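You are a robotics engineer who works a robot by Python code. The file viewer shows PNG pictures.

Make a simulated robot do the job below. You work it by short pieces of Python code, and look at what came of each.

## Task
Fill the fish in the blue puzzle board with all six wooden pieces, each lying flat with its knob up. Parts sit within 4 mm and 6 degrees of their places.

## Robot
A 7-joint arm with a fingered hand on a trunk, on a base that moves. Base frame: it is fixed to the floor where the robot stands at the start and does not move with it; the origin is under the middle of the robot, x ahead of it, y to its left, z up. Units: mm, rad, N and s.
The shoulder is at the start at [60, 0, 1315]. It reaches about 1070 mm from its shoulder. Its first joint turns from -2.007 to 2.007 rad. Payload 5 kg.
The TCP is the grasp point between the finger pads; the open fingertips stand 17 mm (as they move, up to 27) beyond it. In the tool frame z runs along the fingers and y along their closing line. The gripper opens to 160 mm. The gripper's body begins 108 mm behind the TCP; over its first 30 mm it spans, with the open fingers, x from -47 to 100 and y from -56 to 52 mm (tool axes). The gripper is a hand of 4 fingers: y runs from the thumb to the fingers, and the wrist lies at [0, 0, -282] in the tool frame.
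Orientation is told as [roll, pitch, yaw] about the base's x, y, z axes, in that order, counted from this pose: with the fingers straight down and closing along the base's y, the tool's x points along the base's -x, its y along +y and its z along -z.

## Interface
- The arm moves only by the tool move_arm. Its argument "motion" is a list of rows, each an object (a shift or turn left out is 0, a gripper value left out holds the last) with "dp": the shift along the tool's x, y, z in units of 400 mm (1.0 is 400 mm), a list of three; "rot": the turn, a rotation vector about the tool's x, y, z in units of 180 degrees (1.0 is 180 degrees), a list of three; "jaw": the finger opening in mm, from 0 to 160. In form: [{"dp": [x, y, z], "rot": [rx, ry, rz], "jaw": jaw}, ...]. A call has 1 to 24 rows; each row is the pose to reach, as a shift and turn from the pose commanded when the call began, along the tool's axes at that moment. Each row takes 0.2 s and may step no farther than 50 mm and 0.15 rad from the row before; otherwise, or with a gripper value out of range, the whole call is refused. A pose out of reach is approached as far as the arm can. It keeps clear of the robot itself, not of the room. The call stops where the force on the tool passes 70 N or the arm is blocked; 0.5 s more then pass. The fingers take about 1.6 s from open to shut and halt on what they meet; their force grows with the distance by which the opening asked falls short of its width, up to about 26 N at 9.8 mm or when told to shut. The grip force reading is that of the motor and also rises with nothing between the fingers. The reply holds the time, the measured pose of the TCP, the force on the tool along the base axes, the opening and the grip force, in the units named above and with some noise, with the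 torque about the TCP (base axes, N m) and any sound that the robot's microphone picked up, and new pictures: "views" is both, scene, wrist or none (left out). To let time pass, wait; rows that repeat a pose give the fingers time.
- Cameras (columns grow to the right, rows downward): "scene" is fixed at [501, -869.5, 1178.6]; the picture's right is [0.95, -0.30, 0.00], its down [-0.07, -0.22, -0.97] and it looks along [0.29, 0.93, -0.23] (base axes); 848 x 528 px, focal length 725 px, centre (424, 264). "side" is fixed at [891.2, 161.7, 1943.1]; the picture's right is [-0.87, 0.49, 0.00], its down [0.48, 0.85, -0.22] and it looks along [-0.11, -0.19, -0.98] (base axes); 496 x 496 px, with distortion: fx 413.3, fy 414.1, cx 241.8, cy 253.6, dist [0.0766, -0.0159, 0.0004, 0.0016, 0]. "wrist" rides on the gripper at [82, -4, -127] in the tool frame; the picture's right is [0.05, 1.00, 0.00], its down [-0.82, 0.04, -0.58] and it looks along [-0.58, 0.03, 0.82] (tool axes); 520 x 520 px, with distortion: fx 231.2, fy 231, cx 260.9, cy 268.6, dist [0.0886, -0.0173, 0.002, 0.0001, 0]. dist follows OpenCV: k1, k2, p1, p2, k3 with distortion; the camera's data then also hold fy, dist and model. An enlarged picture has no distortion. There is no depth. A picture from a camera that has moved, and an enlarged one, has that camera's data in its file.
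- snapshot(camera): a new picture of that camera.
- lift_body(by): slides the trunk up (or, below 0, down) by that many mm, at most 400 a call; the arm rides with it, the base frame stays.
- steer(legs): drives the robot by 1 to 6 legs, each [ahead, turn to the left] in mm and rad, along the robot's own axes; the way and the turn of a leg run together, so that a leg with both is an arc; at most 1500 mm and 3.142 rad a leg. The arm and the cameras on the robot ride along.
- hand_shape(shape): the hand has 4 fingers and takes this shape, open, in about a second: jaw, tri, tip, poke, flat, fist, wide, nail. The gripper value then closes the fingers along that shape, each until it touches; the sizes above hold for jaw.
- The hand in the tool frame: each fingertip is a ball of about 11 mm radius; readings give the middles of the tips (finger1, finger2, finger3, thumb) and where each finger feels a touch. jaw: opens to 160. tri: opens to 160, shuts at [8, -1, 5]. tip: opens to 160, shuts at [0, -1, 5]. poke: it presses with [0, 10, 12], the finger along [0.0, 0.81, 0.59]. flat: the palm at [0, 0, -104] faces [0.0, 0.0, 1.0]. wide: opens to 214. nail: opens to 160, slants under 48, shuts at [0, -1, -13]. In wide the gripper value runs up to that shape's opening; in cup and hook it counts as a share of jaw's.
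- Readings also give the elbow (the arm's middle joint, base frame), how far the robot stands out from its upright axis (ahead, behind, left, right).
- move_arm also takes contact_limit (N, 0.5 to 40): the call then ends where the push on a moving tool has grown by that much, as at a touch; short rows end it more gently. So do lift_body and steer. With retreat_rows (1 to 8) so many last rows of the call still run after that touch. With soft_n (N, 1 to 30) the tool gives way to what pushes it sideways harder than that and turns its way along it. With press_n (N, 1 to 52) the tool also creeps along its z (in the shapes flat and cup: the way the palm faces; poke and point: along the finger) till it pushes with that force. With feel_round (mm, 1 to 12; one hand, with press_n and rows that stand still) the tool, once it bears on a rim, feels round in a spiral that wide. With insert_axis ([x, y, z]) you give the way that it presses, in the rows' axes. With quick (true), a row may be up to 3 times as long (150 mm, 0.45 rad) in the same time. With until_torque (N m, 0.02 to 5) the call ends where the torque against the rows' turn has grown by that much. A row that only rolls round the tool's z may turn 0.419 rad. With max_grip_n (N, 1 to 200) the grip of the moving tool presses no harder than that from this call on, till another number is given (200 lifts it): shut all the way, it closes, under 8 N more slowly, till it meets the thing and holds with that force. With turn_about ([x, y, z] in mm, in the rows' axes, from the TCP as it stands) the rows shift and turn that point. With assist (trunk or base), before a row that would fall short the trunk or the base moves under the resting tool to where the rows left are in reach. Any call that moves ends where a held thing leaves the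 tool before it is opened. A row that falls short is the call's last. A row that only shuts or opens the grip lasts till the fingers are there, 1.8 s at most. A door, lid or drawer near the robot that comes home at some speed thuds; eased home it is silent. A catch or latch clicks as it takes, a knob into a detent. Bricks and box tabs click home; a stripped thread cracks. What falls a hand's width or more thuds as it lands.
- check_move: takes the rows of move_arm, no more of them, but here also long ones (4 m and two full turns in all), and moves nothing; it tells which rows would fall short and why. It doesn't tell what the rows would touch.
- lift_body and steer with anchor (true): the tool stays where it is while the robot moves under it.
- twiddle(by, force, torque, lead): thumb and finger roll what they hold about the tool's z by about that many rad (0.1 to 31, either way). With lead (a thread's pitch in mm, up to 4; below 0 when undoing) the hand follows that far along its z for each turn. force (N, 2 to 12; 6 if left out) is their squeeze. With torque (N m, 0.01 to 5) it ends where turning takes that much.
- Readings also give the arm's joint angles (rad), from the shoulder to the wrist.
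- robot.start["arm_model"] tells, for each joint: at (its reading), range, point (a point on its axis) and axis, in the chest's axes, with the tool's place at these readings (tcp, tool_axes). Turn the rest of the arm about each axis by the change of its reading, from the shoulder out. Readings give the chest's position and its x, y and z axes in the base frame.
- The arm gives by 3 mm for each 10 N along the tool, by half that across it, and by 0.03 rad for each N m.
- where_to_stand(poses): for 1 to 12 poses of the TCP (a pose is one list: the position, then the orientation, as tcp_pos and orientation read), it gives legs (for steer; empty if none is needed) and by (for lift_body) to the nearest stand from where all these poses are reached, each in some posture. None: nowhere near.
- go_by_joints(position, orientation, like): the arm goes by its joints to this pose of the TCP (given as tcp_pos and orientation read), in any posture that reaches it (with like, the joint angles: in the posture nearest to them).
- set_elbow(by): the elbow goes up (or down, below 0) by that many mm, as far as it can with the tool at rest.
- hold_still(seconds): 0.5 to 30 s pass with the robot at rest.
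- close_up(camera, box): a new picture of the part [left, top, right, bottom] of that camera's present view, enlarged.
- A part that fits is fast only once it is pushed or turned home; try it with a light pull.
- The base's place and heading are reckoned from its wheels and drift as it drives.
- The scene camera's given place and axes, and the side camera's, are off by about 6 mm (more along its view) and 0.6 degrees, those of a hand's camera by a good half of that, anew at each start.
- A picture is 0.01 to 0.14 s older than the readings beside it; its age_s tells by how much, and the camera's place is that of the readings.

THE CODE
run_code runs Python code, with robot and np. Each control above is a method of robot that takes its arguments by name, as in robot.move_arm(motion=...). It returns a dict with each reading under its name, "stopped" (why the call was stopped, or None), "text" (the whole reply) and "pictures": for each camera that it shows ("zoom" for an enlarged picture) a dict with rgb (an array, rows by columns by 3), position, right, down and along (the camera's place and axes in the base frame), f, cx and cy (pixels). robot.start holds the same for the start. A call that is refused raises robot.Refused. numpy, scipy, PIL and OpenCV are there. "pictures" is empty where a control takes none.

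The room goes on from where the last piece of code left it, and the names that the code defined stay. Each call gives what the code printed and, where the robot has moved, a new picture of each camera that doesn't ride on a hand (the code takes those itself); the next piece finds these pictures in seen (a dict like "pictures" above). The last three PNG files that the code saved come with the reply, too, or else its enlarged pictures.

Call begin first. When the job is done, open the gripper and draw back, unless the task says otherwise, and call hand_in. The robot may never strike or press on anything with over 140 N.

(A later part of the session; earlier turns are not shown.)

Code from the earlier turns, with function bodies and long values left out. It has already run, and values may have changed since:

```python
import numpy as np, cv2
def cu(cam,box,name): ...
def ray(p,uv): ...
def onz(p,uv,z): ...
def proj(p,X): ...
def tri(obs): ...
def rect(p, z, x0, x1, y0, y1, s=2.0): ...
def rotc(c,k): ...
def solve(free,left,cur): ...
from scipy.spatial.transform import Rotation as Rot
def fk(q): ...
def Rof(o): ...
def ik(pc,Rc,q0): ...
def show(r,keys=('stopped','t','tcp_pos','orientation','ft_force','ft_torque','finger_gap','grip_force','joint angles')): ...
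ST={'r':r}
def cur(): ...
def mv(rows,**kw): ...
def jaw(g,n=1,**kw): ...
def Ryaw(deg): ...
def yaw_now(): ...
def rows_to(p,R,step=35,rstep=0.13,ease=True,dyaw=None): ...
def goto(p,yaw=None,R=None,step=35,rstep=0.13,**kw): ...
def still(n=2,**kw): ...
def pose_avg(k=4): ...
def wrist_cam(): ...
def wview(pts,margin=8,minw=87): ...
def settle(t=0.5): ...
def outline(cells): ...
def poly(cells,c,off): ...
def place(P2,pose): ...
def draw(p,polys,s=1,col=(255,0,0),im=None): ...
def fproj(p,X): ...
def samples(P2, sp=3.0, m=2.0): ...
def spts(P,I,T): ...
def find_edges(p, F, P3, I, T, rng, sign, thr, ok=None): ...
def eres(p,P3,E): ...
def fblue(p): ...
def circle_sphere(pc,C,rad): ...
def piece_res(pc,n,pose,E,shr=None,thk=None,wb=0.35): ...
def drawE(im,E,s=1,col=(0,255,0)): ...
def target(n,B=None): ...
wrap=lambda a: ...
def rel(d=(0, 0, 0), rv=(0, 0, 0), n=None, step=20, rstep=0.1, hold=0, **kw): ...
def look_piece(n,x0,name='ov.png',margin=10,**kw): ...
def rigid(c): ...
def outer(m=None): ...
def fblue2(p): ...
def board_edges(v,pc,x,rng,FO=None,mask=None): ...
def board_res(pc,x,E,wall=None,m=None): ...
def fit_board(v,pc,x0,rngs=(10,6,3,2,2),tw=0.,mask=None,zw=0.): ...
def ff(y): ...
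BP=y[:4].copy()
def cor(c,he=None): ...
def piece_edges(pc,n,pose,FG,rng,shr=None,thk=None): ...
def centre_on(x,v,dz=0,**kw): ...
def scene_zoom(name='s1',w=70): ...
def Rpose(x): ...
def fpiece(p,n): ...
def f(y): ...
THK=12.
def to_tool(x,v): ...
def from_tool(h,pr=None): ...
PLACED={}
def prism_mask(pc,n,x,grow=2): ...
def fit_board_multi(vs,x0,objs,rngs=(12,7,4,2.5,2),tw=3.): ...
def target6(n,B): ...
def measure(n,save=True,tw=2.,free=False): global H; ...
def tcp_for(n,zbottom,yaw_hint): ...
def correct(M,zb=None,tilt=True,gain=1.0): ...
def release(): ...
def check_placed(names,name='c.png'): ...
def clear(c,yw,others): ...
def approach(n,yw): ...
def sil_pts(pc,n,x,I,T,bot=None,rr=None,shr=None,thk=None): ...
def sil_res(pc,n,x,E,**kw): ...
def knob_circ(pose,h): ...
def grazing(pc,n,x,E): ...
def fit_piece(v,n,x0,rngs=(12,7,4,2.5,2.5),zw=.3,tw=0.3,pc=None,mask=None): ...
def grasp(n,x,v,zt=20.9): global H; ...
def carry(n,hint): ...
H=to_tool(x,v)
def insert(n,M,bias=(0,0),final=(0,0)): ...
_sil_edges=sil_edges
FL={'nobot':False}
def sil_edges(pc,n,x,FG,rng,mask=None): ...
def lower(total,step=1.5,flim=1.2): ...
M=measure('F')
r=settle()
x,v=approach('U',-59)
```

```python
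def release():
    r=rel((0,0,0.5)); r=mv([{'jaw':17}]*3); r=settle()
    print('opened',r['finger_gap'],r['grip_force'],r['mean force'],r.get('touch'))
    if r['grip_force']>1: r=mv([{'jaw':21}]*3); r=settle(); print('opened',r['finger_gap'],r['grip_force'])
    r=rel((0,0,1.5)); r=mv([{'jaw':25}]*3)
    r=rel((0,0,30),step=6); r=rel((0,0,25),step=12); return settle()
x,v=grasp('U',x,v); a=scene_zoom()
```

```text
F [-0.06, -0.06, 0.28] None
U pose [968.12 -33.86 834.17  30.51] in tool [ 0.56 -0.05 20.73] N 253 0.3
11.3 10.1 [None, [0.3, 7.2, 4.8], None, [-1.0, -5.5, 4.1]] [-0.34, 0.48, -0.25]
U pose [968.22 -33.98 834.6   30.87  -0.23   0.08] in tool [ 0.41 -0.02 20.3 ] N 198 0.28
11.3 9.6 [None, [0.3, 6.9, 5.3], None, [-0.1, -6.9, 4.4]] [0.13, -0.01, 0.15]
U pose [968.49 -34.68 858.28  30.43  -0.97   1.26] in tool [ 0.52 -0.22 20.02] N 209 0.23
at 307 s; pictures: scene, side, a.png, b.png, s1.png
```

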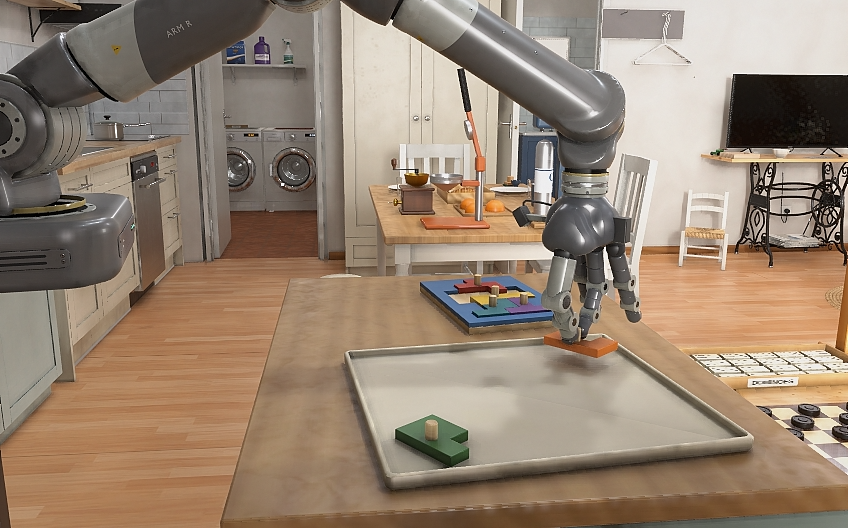

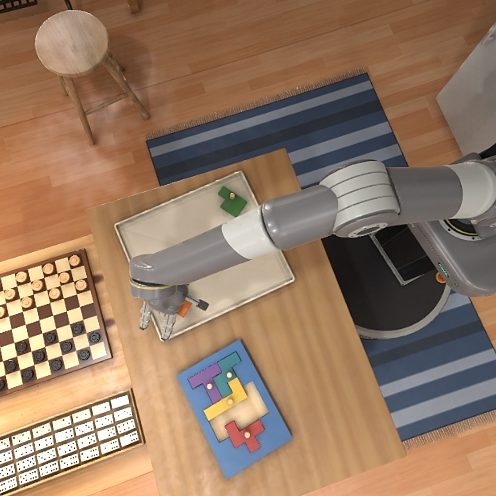

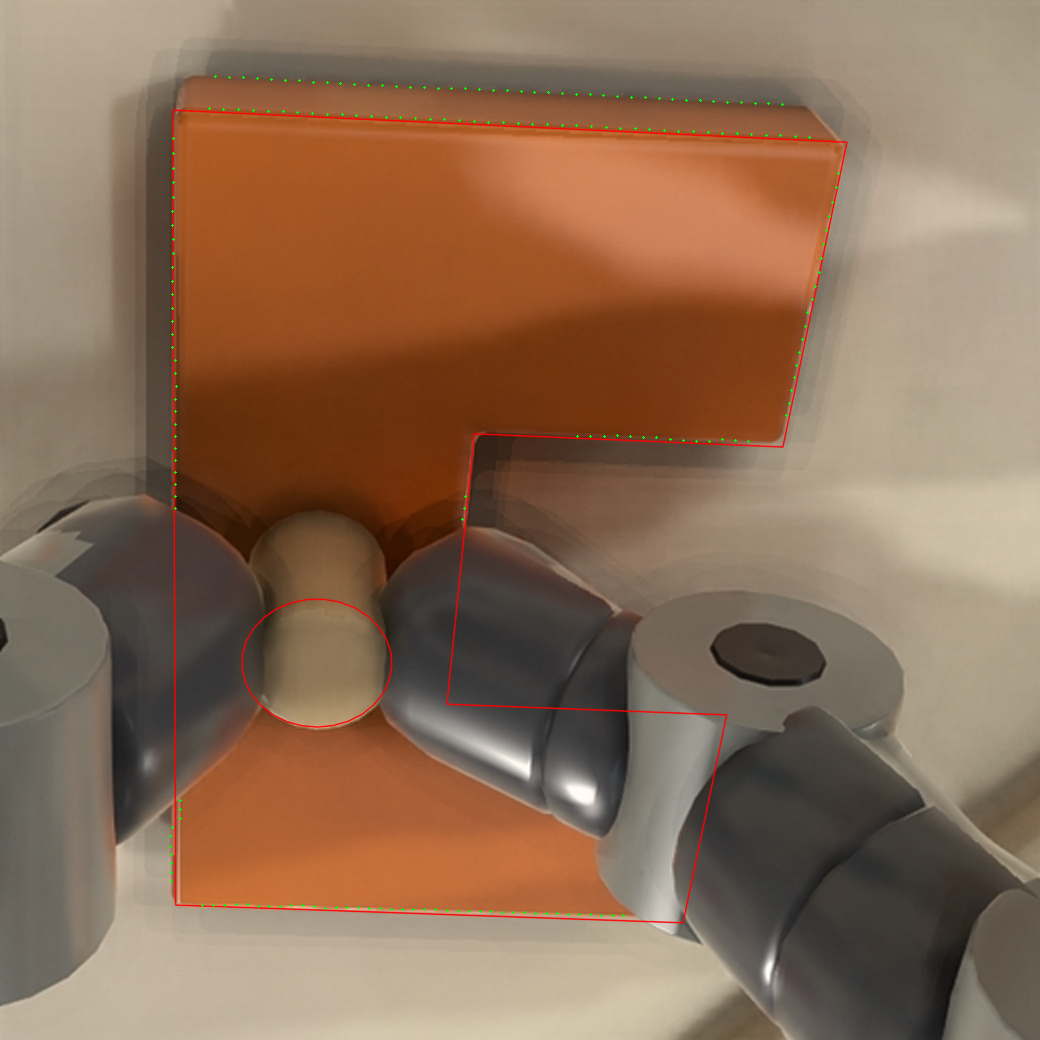

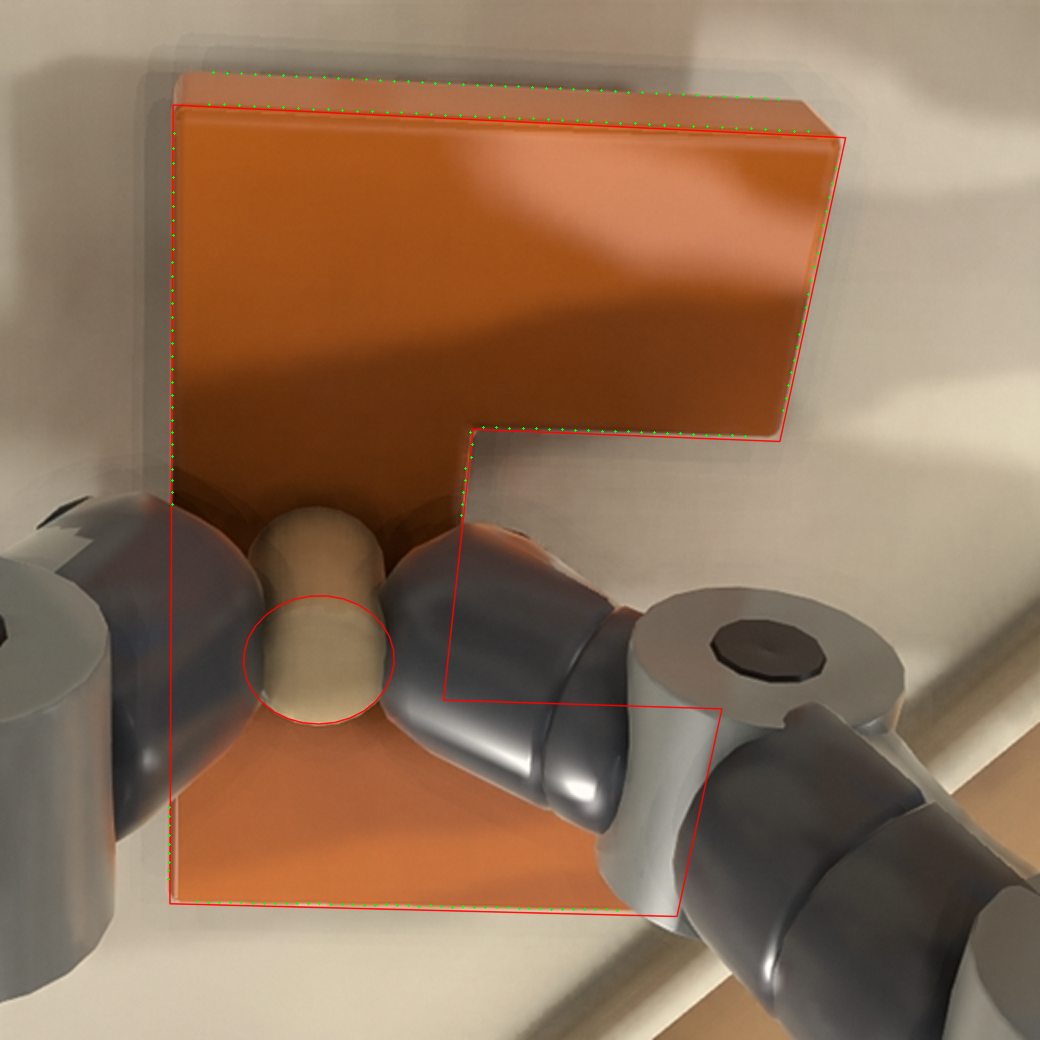

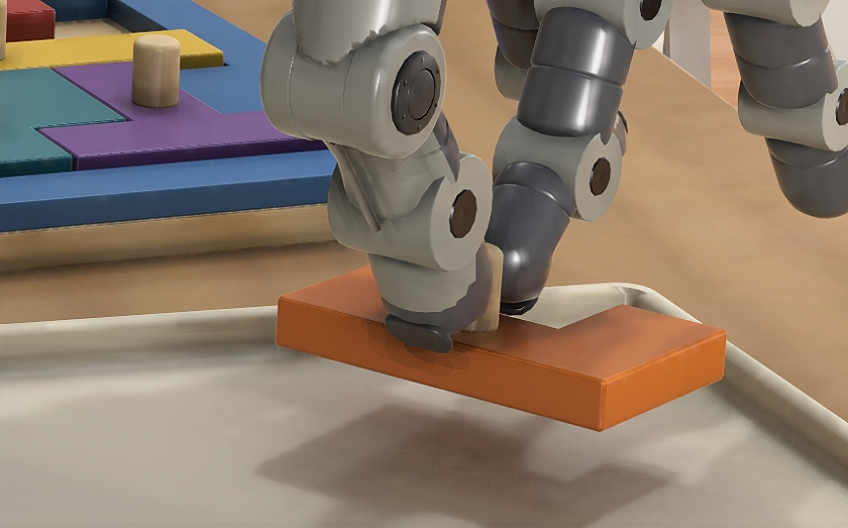

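```python
x0=from_tool(H); x0[4:]=0
x,E,N,m=fit_piece(v,'U',x0,rngs=(6,4,3,3),zw=3,tw=6); H=to_tool(x,v); print(x.round(2),H[0].round(2),N,m)
_measure=measure
def measure(n,save=True,tw=5.,fixed=None):
    M=_measure(n,save=save,tw=tw)
    if FL.get('fixed'):
        x=from_tool(H,M['v'][0]['tcp']); RB=Rpose(M['B']); t=M['t']
        M['e_free'],M['er_free']=M['e'],M['er']
        M['e']=RB.T@(x[:3]-t[:3]); M['er']=Rot.from_matrix(Rpose(x)@Rpose(t).T).as_rotvec(degrees=True)
        print('    fixed hold: err',M['e'][:2].round(2),'bottom',round(M['e'][2]-THK,2),'rot',M['er'].round(2))
    return M
FL['fixed']=False
M=carry('U',0)
```

```text
[968.59 -34.75 857.89  30.85  -0.3    0.12] [ 0.41 -0.17 20.41] 210 0.2540770707744059
[1001.8038612   288.77553589  885.46441095] -0.08204980990279864
{'stopped': None, 't': 314.0, 'tcp_pos': [1002.2, 290.1, 886.0], 'orientation': [-0.001, -0.002, -0.001], 'ft_force': [-0.8, 0.8, -0.5], 'ft_torque': [0.03, -0.02, 0.02], 'finger_gap': 11.3, 'grip_force': 9.4, 'joint angles': [-0.127, 1.044, 0.182, 0.99, -0.546, 1.319, -1.648]}
U err xy [1.33 1.  ] bottom over rim 16.00 rot [-0.58 -0.85 -0.18] | in tool [ 0.34 -0.24 20.7 ] dR [ 0.23 -0.28  0.23] N 168 0.25 | board [972.22 176.96 837.22  -0.18   0.03  -0.03] N 156 0.09
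U err xy [-0.55 -0.28] bottom over rim 7.59 rot [-0.34 -0.02 -0.  ] | in tool [ 0.3  -0.08 20.52] dR [ 0.27 -0.41  0.02] N 173 0.21 | board [972.98 177.08 837.01  -0.15  -0.08   0.1 ] N 149 0.10
U err xy [ 0.49 -0.5 ] bottom over rim 6.35 rot [-0.32  0.04 -0.01] | in tool [ 0.32 -0.06 20.44] dR [ 0.26 -0.39 -0.02] N 176 0.20 | board [972.72 177.81 836.62  -0.11  -0.09   0.07] N 170 0.08
[-0.21, 0.16, 0.01]
at 317 s; pictures: scene, side, m1.png, m2.png
```

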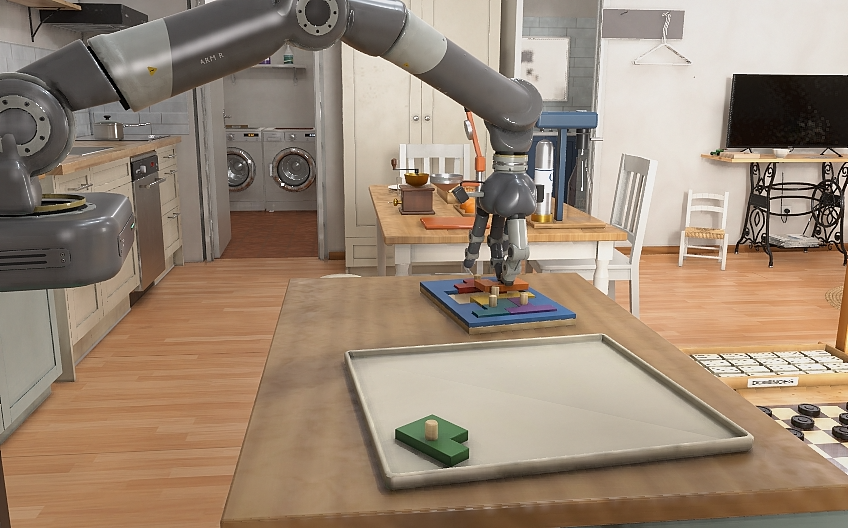

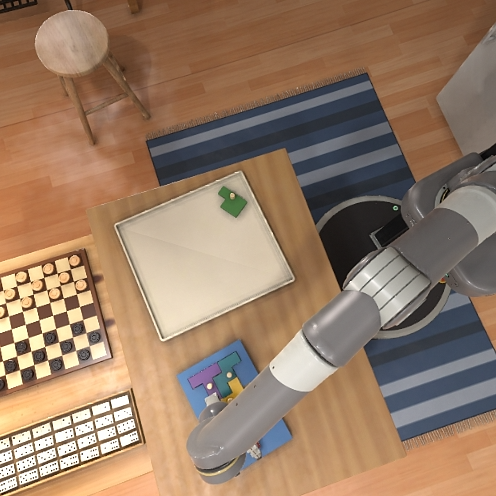

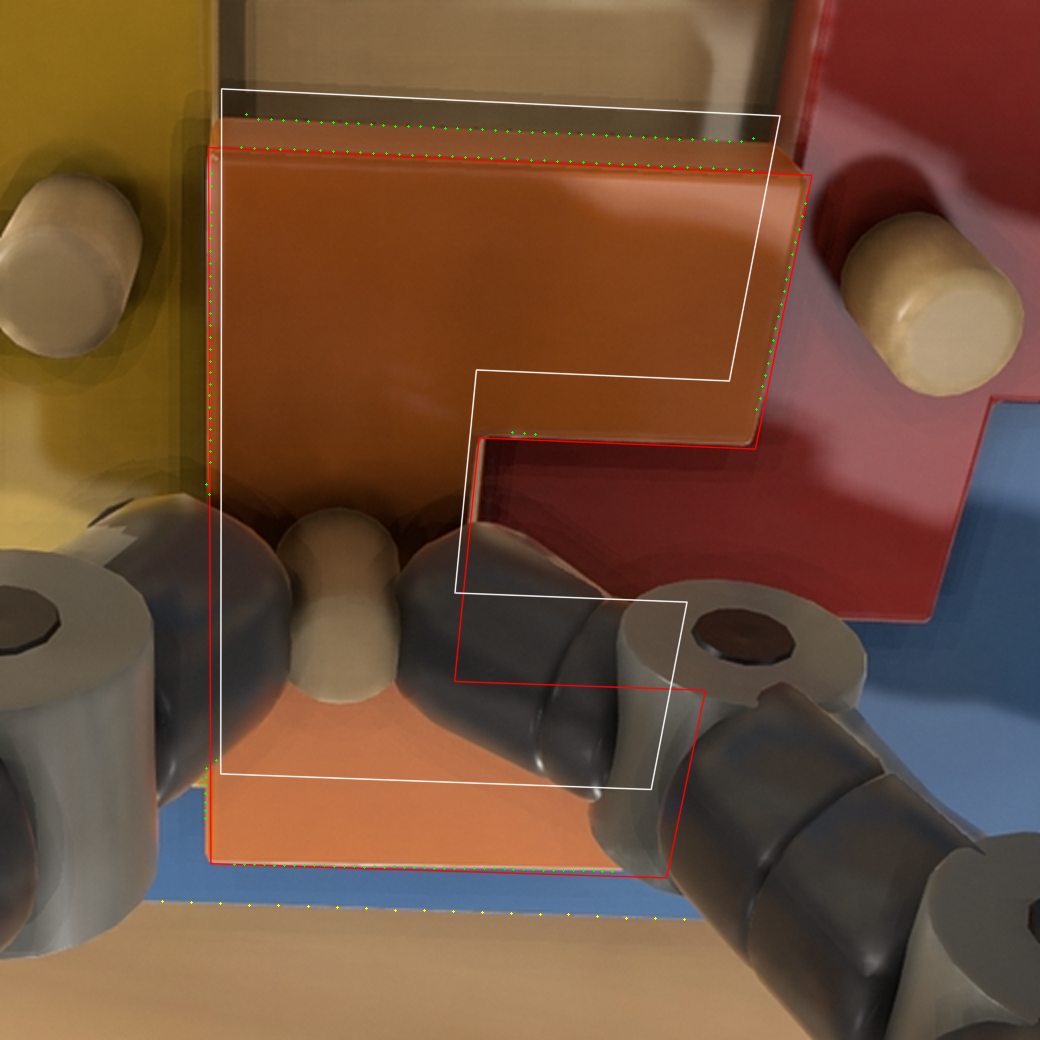

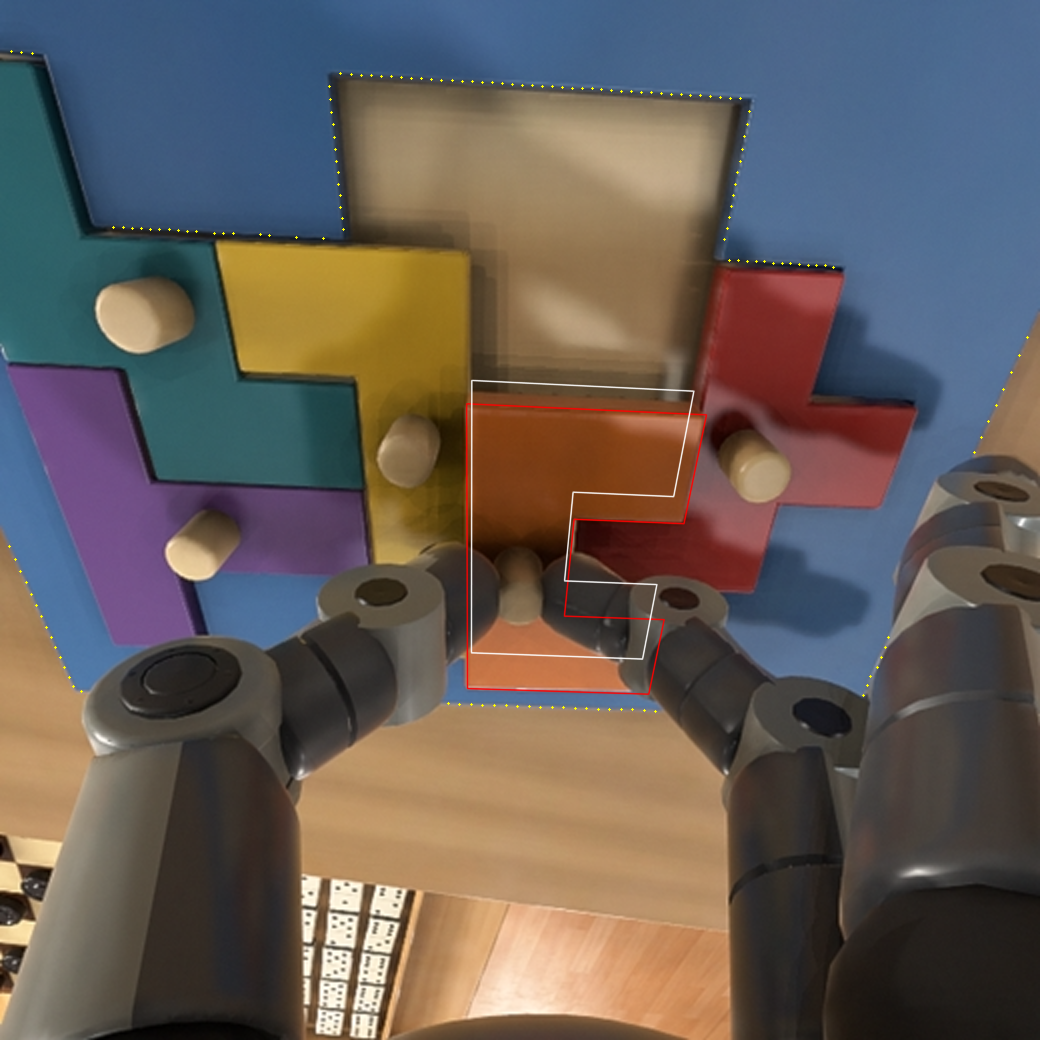

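```python
H=M['h']; FL['fixed']=True
def insert(n,M,bias=(0,0),final=(0,0),tol=.45):
    def corr(M,b,g=.7):
        M=dict(M); M['e']=M['e']-np.r_[b,0]; M['er']=M['er']*.6
        return correct(M,None,tilt=False,gain=g)
    for zb,b in ((2.0,bias),(-3.5,bias),(-10.5,final)):
        for k in range(3 if zb>-5 else 1):
            if np.abs(M['e'][:2]-b).max()>(tol if zb>-5 else .7) or abs(M['er'][2])>.4:
                r=corr(M,b,.6); M=measure(n,save=False)
                if np.linalg.norm(r['mean force'])>1.2: print('force',r['mean force']); break
        s=lower(M['e'][2]-THK-zb,1.5 if zb>-5 else 1.0)
        M=measure(n,save=True)
        if np.linalg.norm(ST['r']['mean force'])>1.2 or np.abs(M['er_free'][:2]).max()>2: break
    return M
M=insert('U',M,bias=(0,0),final=(0.2,0)); a=scene_zoom()
```

```text
U err xy [ 0.52 -0.55] bottom over rim 6.32 rot [-0.61 -0.19 -0.14] | in tool [ 0.33 -0.1  20.49] dR [ 0.29 -0.22  0.14] N 179 0.20 | board [972.76 177.82 836.7   -0.11  -0.09   0.07] N 172 0.08
    fixed hold: err [ 0.52 -0.51] bottom 6.37 rot [-0.32  0.03 -0.  ]
U err xy [-0.33 -0.11] bottom over rim 6.09 rot [-0.62 -0.2  -0.13] | in tool [ 0.33 -0.11 20.47] dR [ 0.29 -0.21  0.13] N 177 0.12 | board [971.49 176.58 837.75  -0.12  -0.08   0.09] N 173 0.08
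    fixed hold: err [-0.32 -0.06] bottom 6.12 rot [-0.33  0.02  0.  ]
down 1.5 z 875.1 F [-0.09  0.06 -0.09] gap 11.3
down 3.0 z 872.3 F [-0.24  0.22 -0.55] gap 11.3
down 4.1 z 870.9 F [-0.29  0.02 -0.4 ] gap 11.3
U err xy [-0.13 -0.  ] bottom over rim 2.44 rot [-0.57 -0.07 -0.2 ] | in tool [ 0.47 -0.25 20.21] dR [ 0.24 -0.09  0.2 ] N 137 0.20 | board [973.29 176.52 836.47  -0.11  -0.09   0.09] N 131 0.06
    fixed hold: err [0.01 0.19] bottom 2.21 rot [-0.32  0.02 -0.01]
down 1.5 z 869.2 F [ 0.18  0.28 -0.48] gap 11.3
down 3.0 z 868.7 F [-0.15  0.   -0.42] gap 11.3
down 4.5 z 867.2 F [-0.12  0.   -0.53] gap 10.8
down 5.7 z 865.0 F [0.02 0.   0.02] gap 10.8
U err xy [-1.37 -0.02] bottom over rim -3.07 rot [-0.37 -0.13 -0.51] | in tool [ 0.55 -0.16 19.78] dR [ 0.04 -0.15  0.51] N 125 0.08 | board [972.21 175.34 836.45  -0.11  -0.08  -0.02] N 157 0.08
    fixed hold: err [-1.15  0.08] bottom -3.74 rot [-0.33  0.01 -0.  ]
U err xy [-0.32 -0.18] bottom over rim -3.57 rot [-0.37  0.02 -0.29] | in tool [ 0.57 -0.11 19.99] dR [ 0.04 -0.01  0.28] N 131 0.06 | board [971.99 176.05 836.48  -0.11  -0.08   0.08] N 157 0.08
    fixed hold: err [-0.08 -0.13] bottom -4.02 rot [-0.33  0.03 -0.01]
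down 1.0 z 864.9 F [ 0.28  0.05 -0.18] gap 10.8
down 2.0 z 864.6 F [ 0.03  0.04 -0.42] gap 10.8
down 3.0 z 862.6 F [-0.18  0.11 -0.37] gap 10.6
down 4.0 z 862.6 F [-0.26 -0.17 -0.25] gap 10.6
down 5.0 z 862.0 F [ 0.04 -0.16  1.38] gap 10.6
U err xy [0.15 0.26] bottom over rim -6.84 rot [-0.48 -0.17 -0.14] | in tool [ 0.63 -0.06 19.55] dR [ 0.11 -0.15  0.14] N 119 0.15 | board [972.62 176.07 837.39  -0.11  -0.04   0.01] N 155 0.08
    fixed hold: err [0.44 0.27] bottom -7.74 rot [-0.37 -0.02 -0.01]
at 331 s; pictures: scene, side, m1.png, m2.png, s1.png
```

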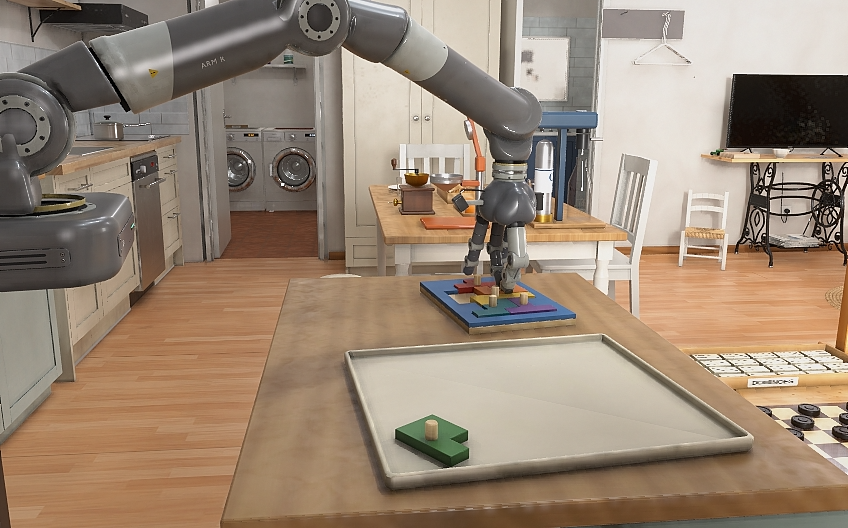

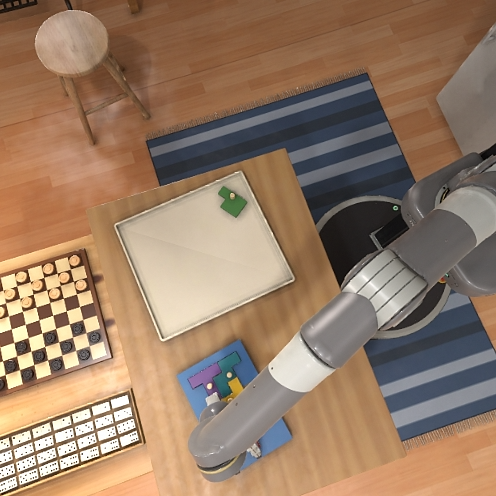

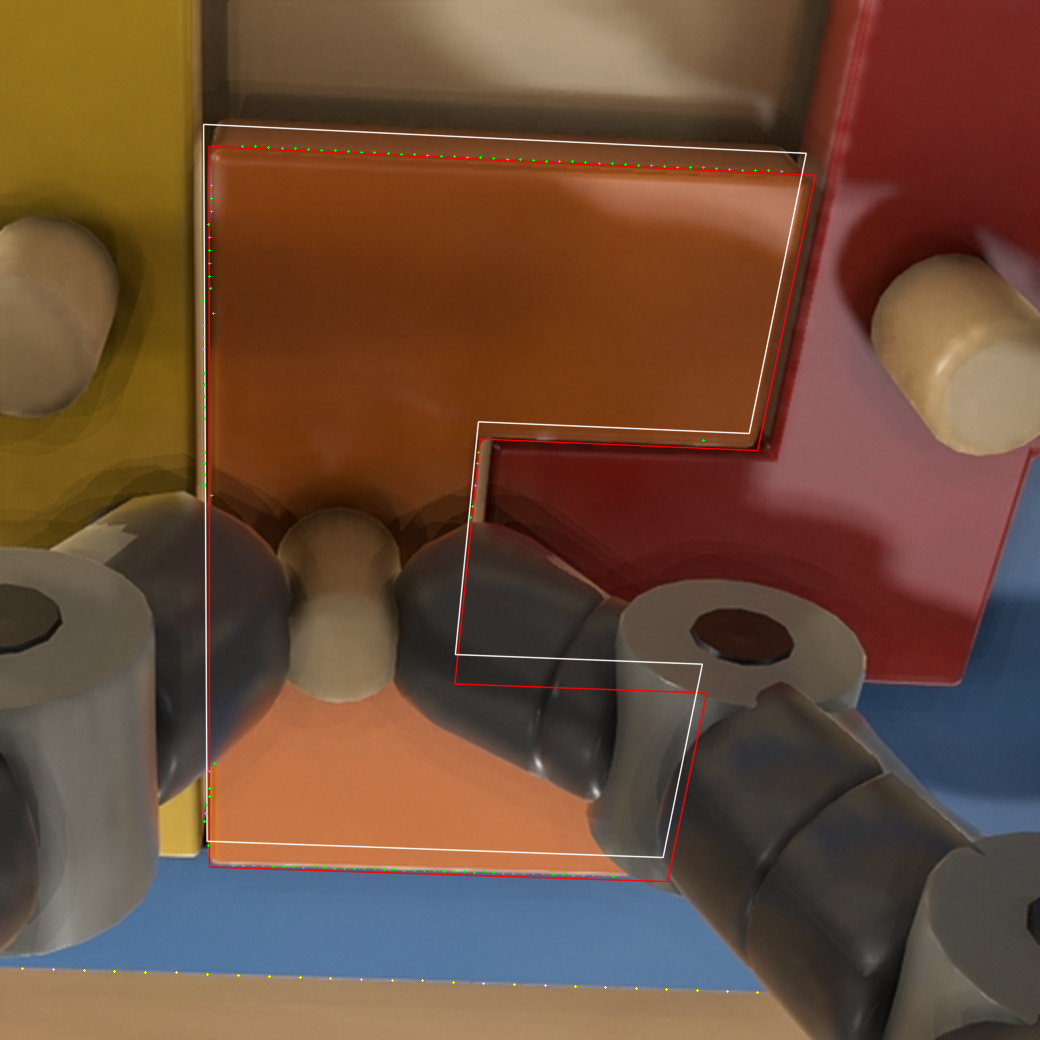

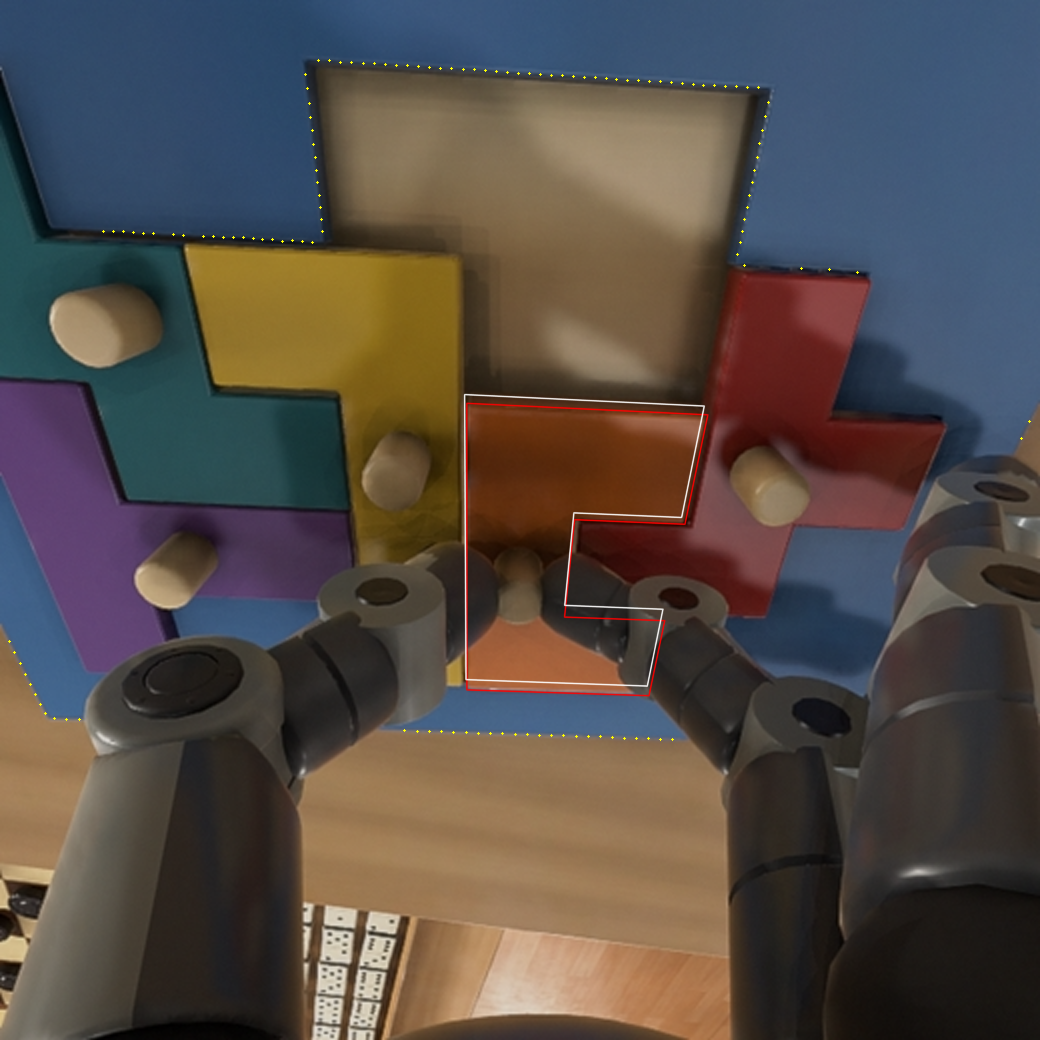

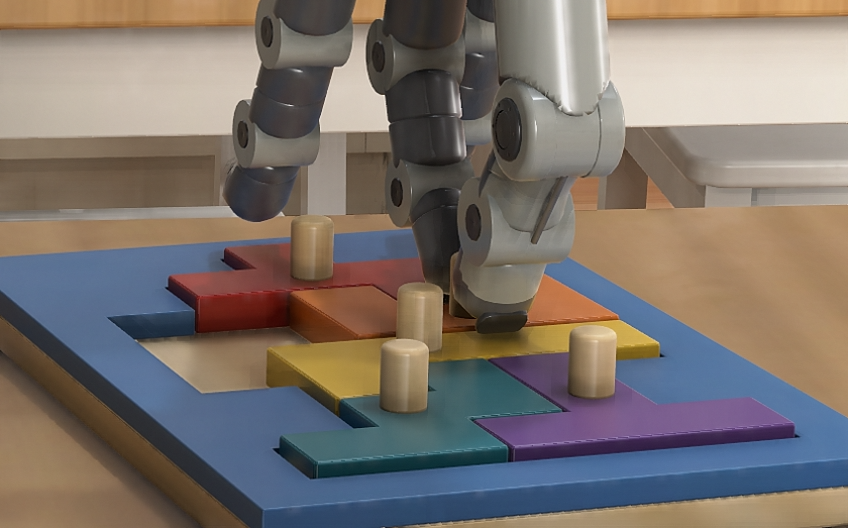

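```python
r=rel((0,0,-0.4)); r=settle(); print(r['mean force'])
r=rel((0,0,0.6)); r=release(); r=jaw(90,2); r=settle(); PLACED['U']=target('U')+[0,0,4,0]; B=check_placed('FLU')
FL['fixed']=False
print(clear(target('P'),-49,[target(m) for m in 'TWLFU']))
x,v=approach('P',-23); a=scene_zoom()
```

```text
[0.39, -0.14, 2.35]
opened 19.3 0.1 [0.02, 0.03, 0.24] [None, None, None, [-8.4, -22.9, 17.9]]
board [972.27 176.29 836.45  -0.15  -0.07   0.08] 290 0.13
F off [-0.16  0.93  4.01] rot [-0.18 -0.04 -0.07] 197 0.14
L off [-0.2  -0.72  4.18] rot [ 0.53  0.1  -0.35] 114 0.4
U off [-0.44  0.91  4.36] rot [-0.39  0.06 -0.18] 190 0.16
(44, 27)
P pose [ 709.97 -209.21  835.32   25.78] in tool [ 0.84 -1.79 77.16] N 155 0.04
P pose [ 709.78 -209.52  835.24   25.84] in tool [ 0.56  0.03 42.37] N 143 0.01
P pose [ 708.9  -209.47  835.95   25.99] in tool [ 0.05 -0.42 24.95] N 155 0.02
{'stopped': None, 't': 350.3, 'tcp_pos': [709.0, -209.3, 860.9], 'orientation': [0.009, -0.001, -0.399], 'ft_force': [0.9, 0.5, -1.2], 'ft_torque': [0.02, 0.02, 0.02], 'finger_gap': 29.8, 'grip_force': 0.1, 'joint angles': [0.77, 0.658, 0.091, 1.812, -0.279, 0.787, -2.021]}
at 350 s; pictures: scene, side, c.png, a.png, s1.png
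```

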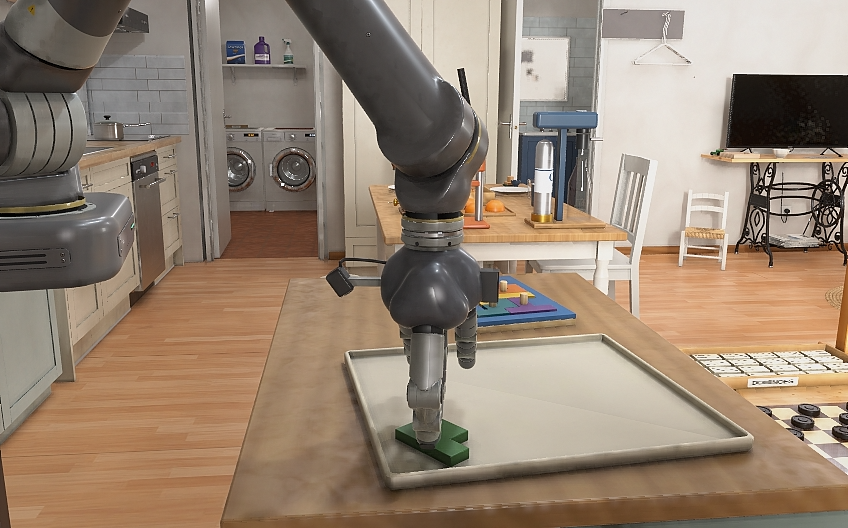

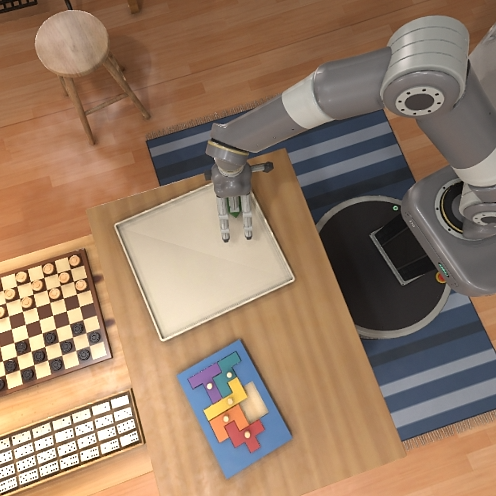

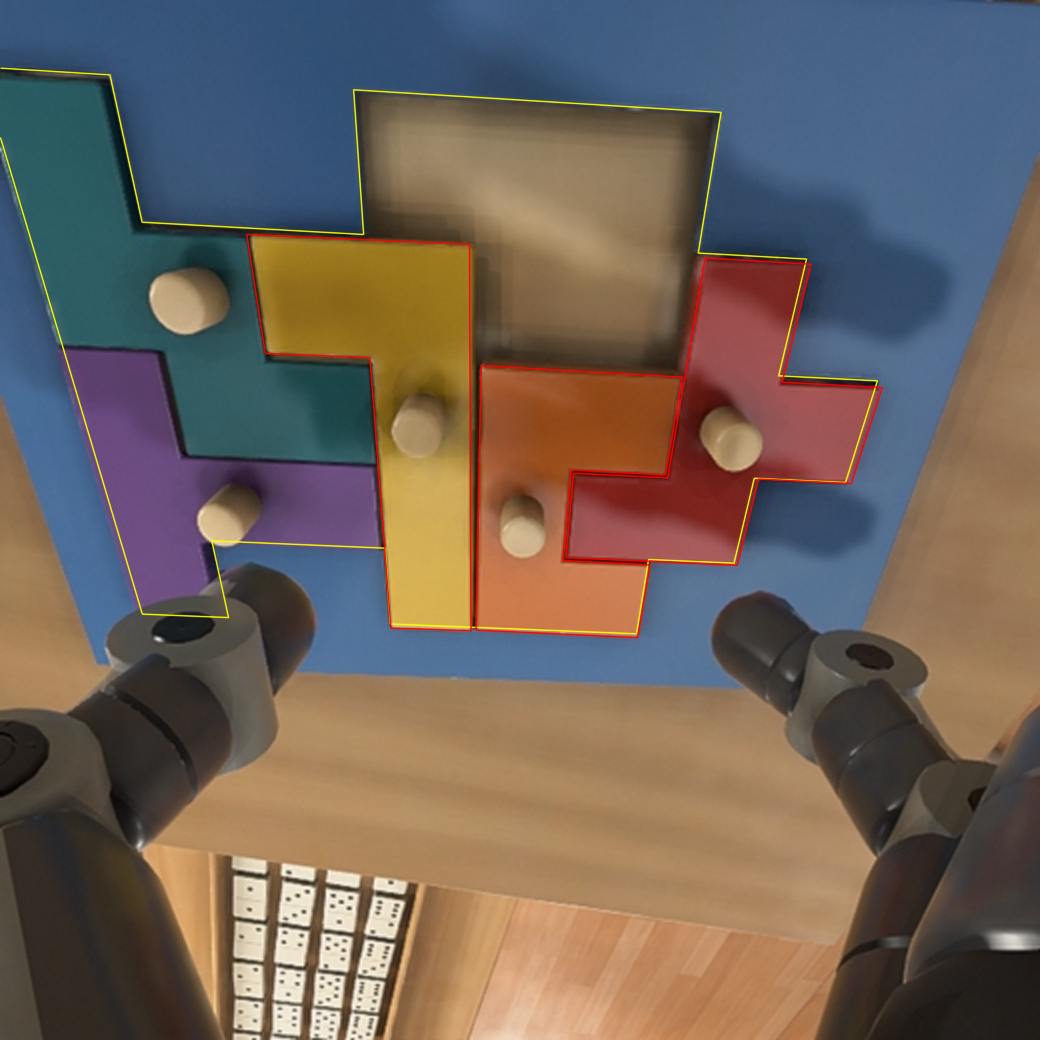

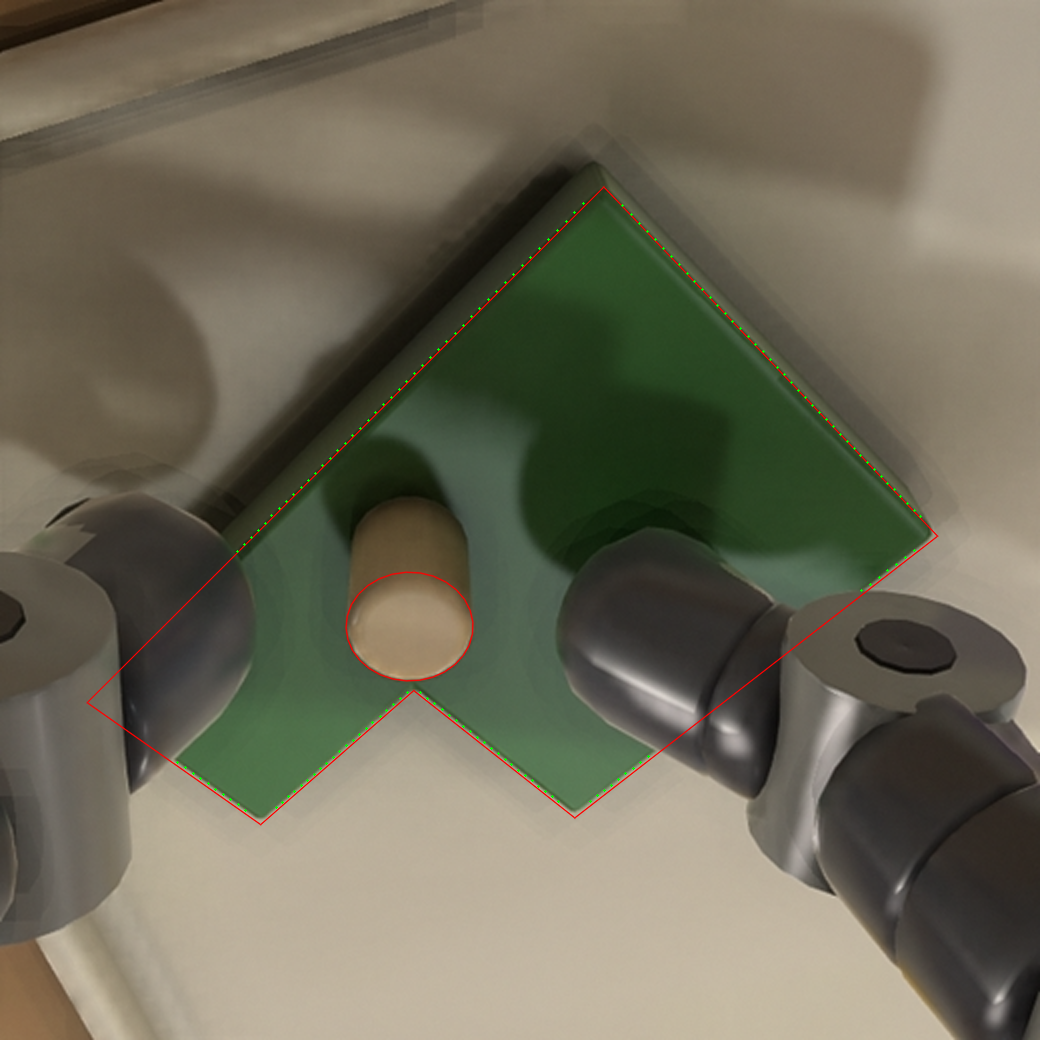

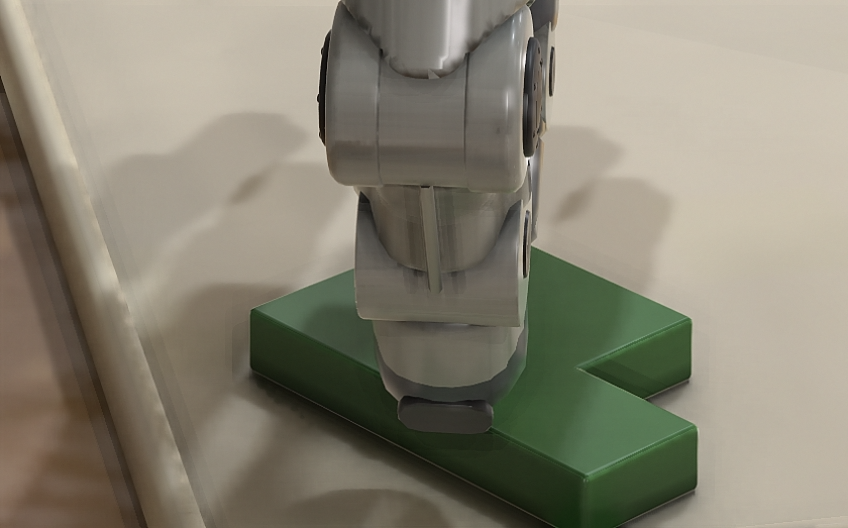

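```python
x,v=grasp('P',x,v); a=scene_zoom()
```

```text
F [0.09, -0.29, -0.04] None
P pose [ 709.25 -209.74  835.36   25.97] in tool [ 0.23 -0.32 20.93] N 155 0.02
9.6 9.9 [None, [0.0, 4.6, 6.8], None, [-0.7, -8.4, 5.1]] [-0.42, 0.07, 0.13]
P pose [ 709.15 -210.41  835.64   25.14    0.36   -0.29] in tool [ 0.07 -0.98 20.55] N 133 0.04
9.6 10.5 [None, [-0.7, 5.3, 6.4], None, [-0.5, -8.0, 4.4]] [0.04, 0.11, -0.26]
P pose [ 710.33 -210.81  857.63   25.13    0.64   -0.37] in tool [ 0.08 -0.98 20.47] N 133 0.02
at 357 s; pictures: scene, side, a.png, b.png, s1.png
```

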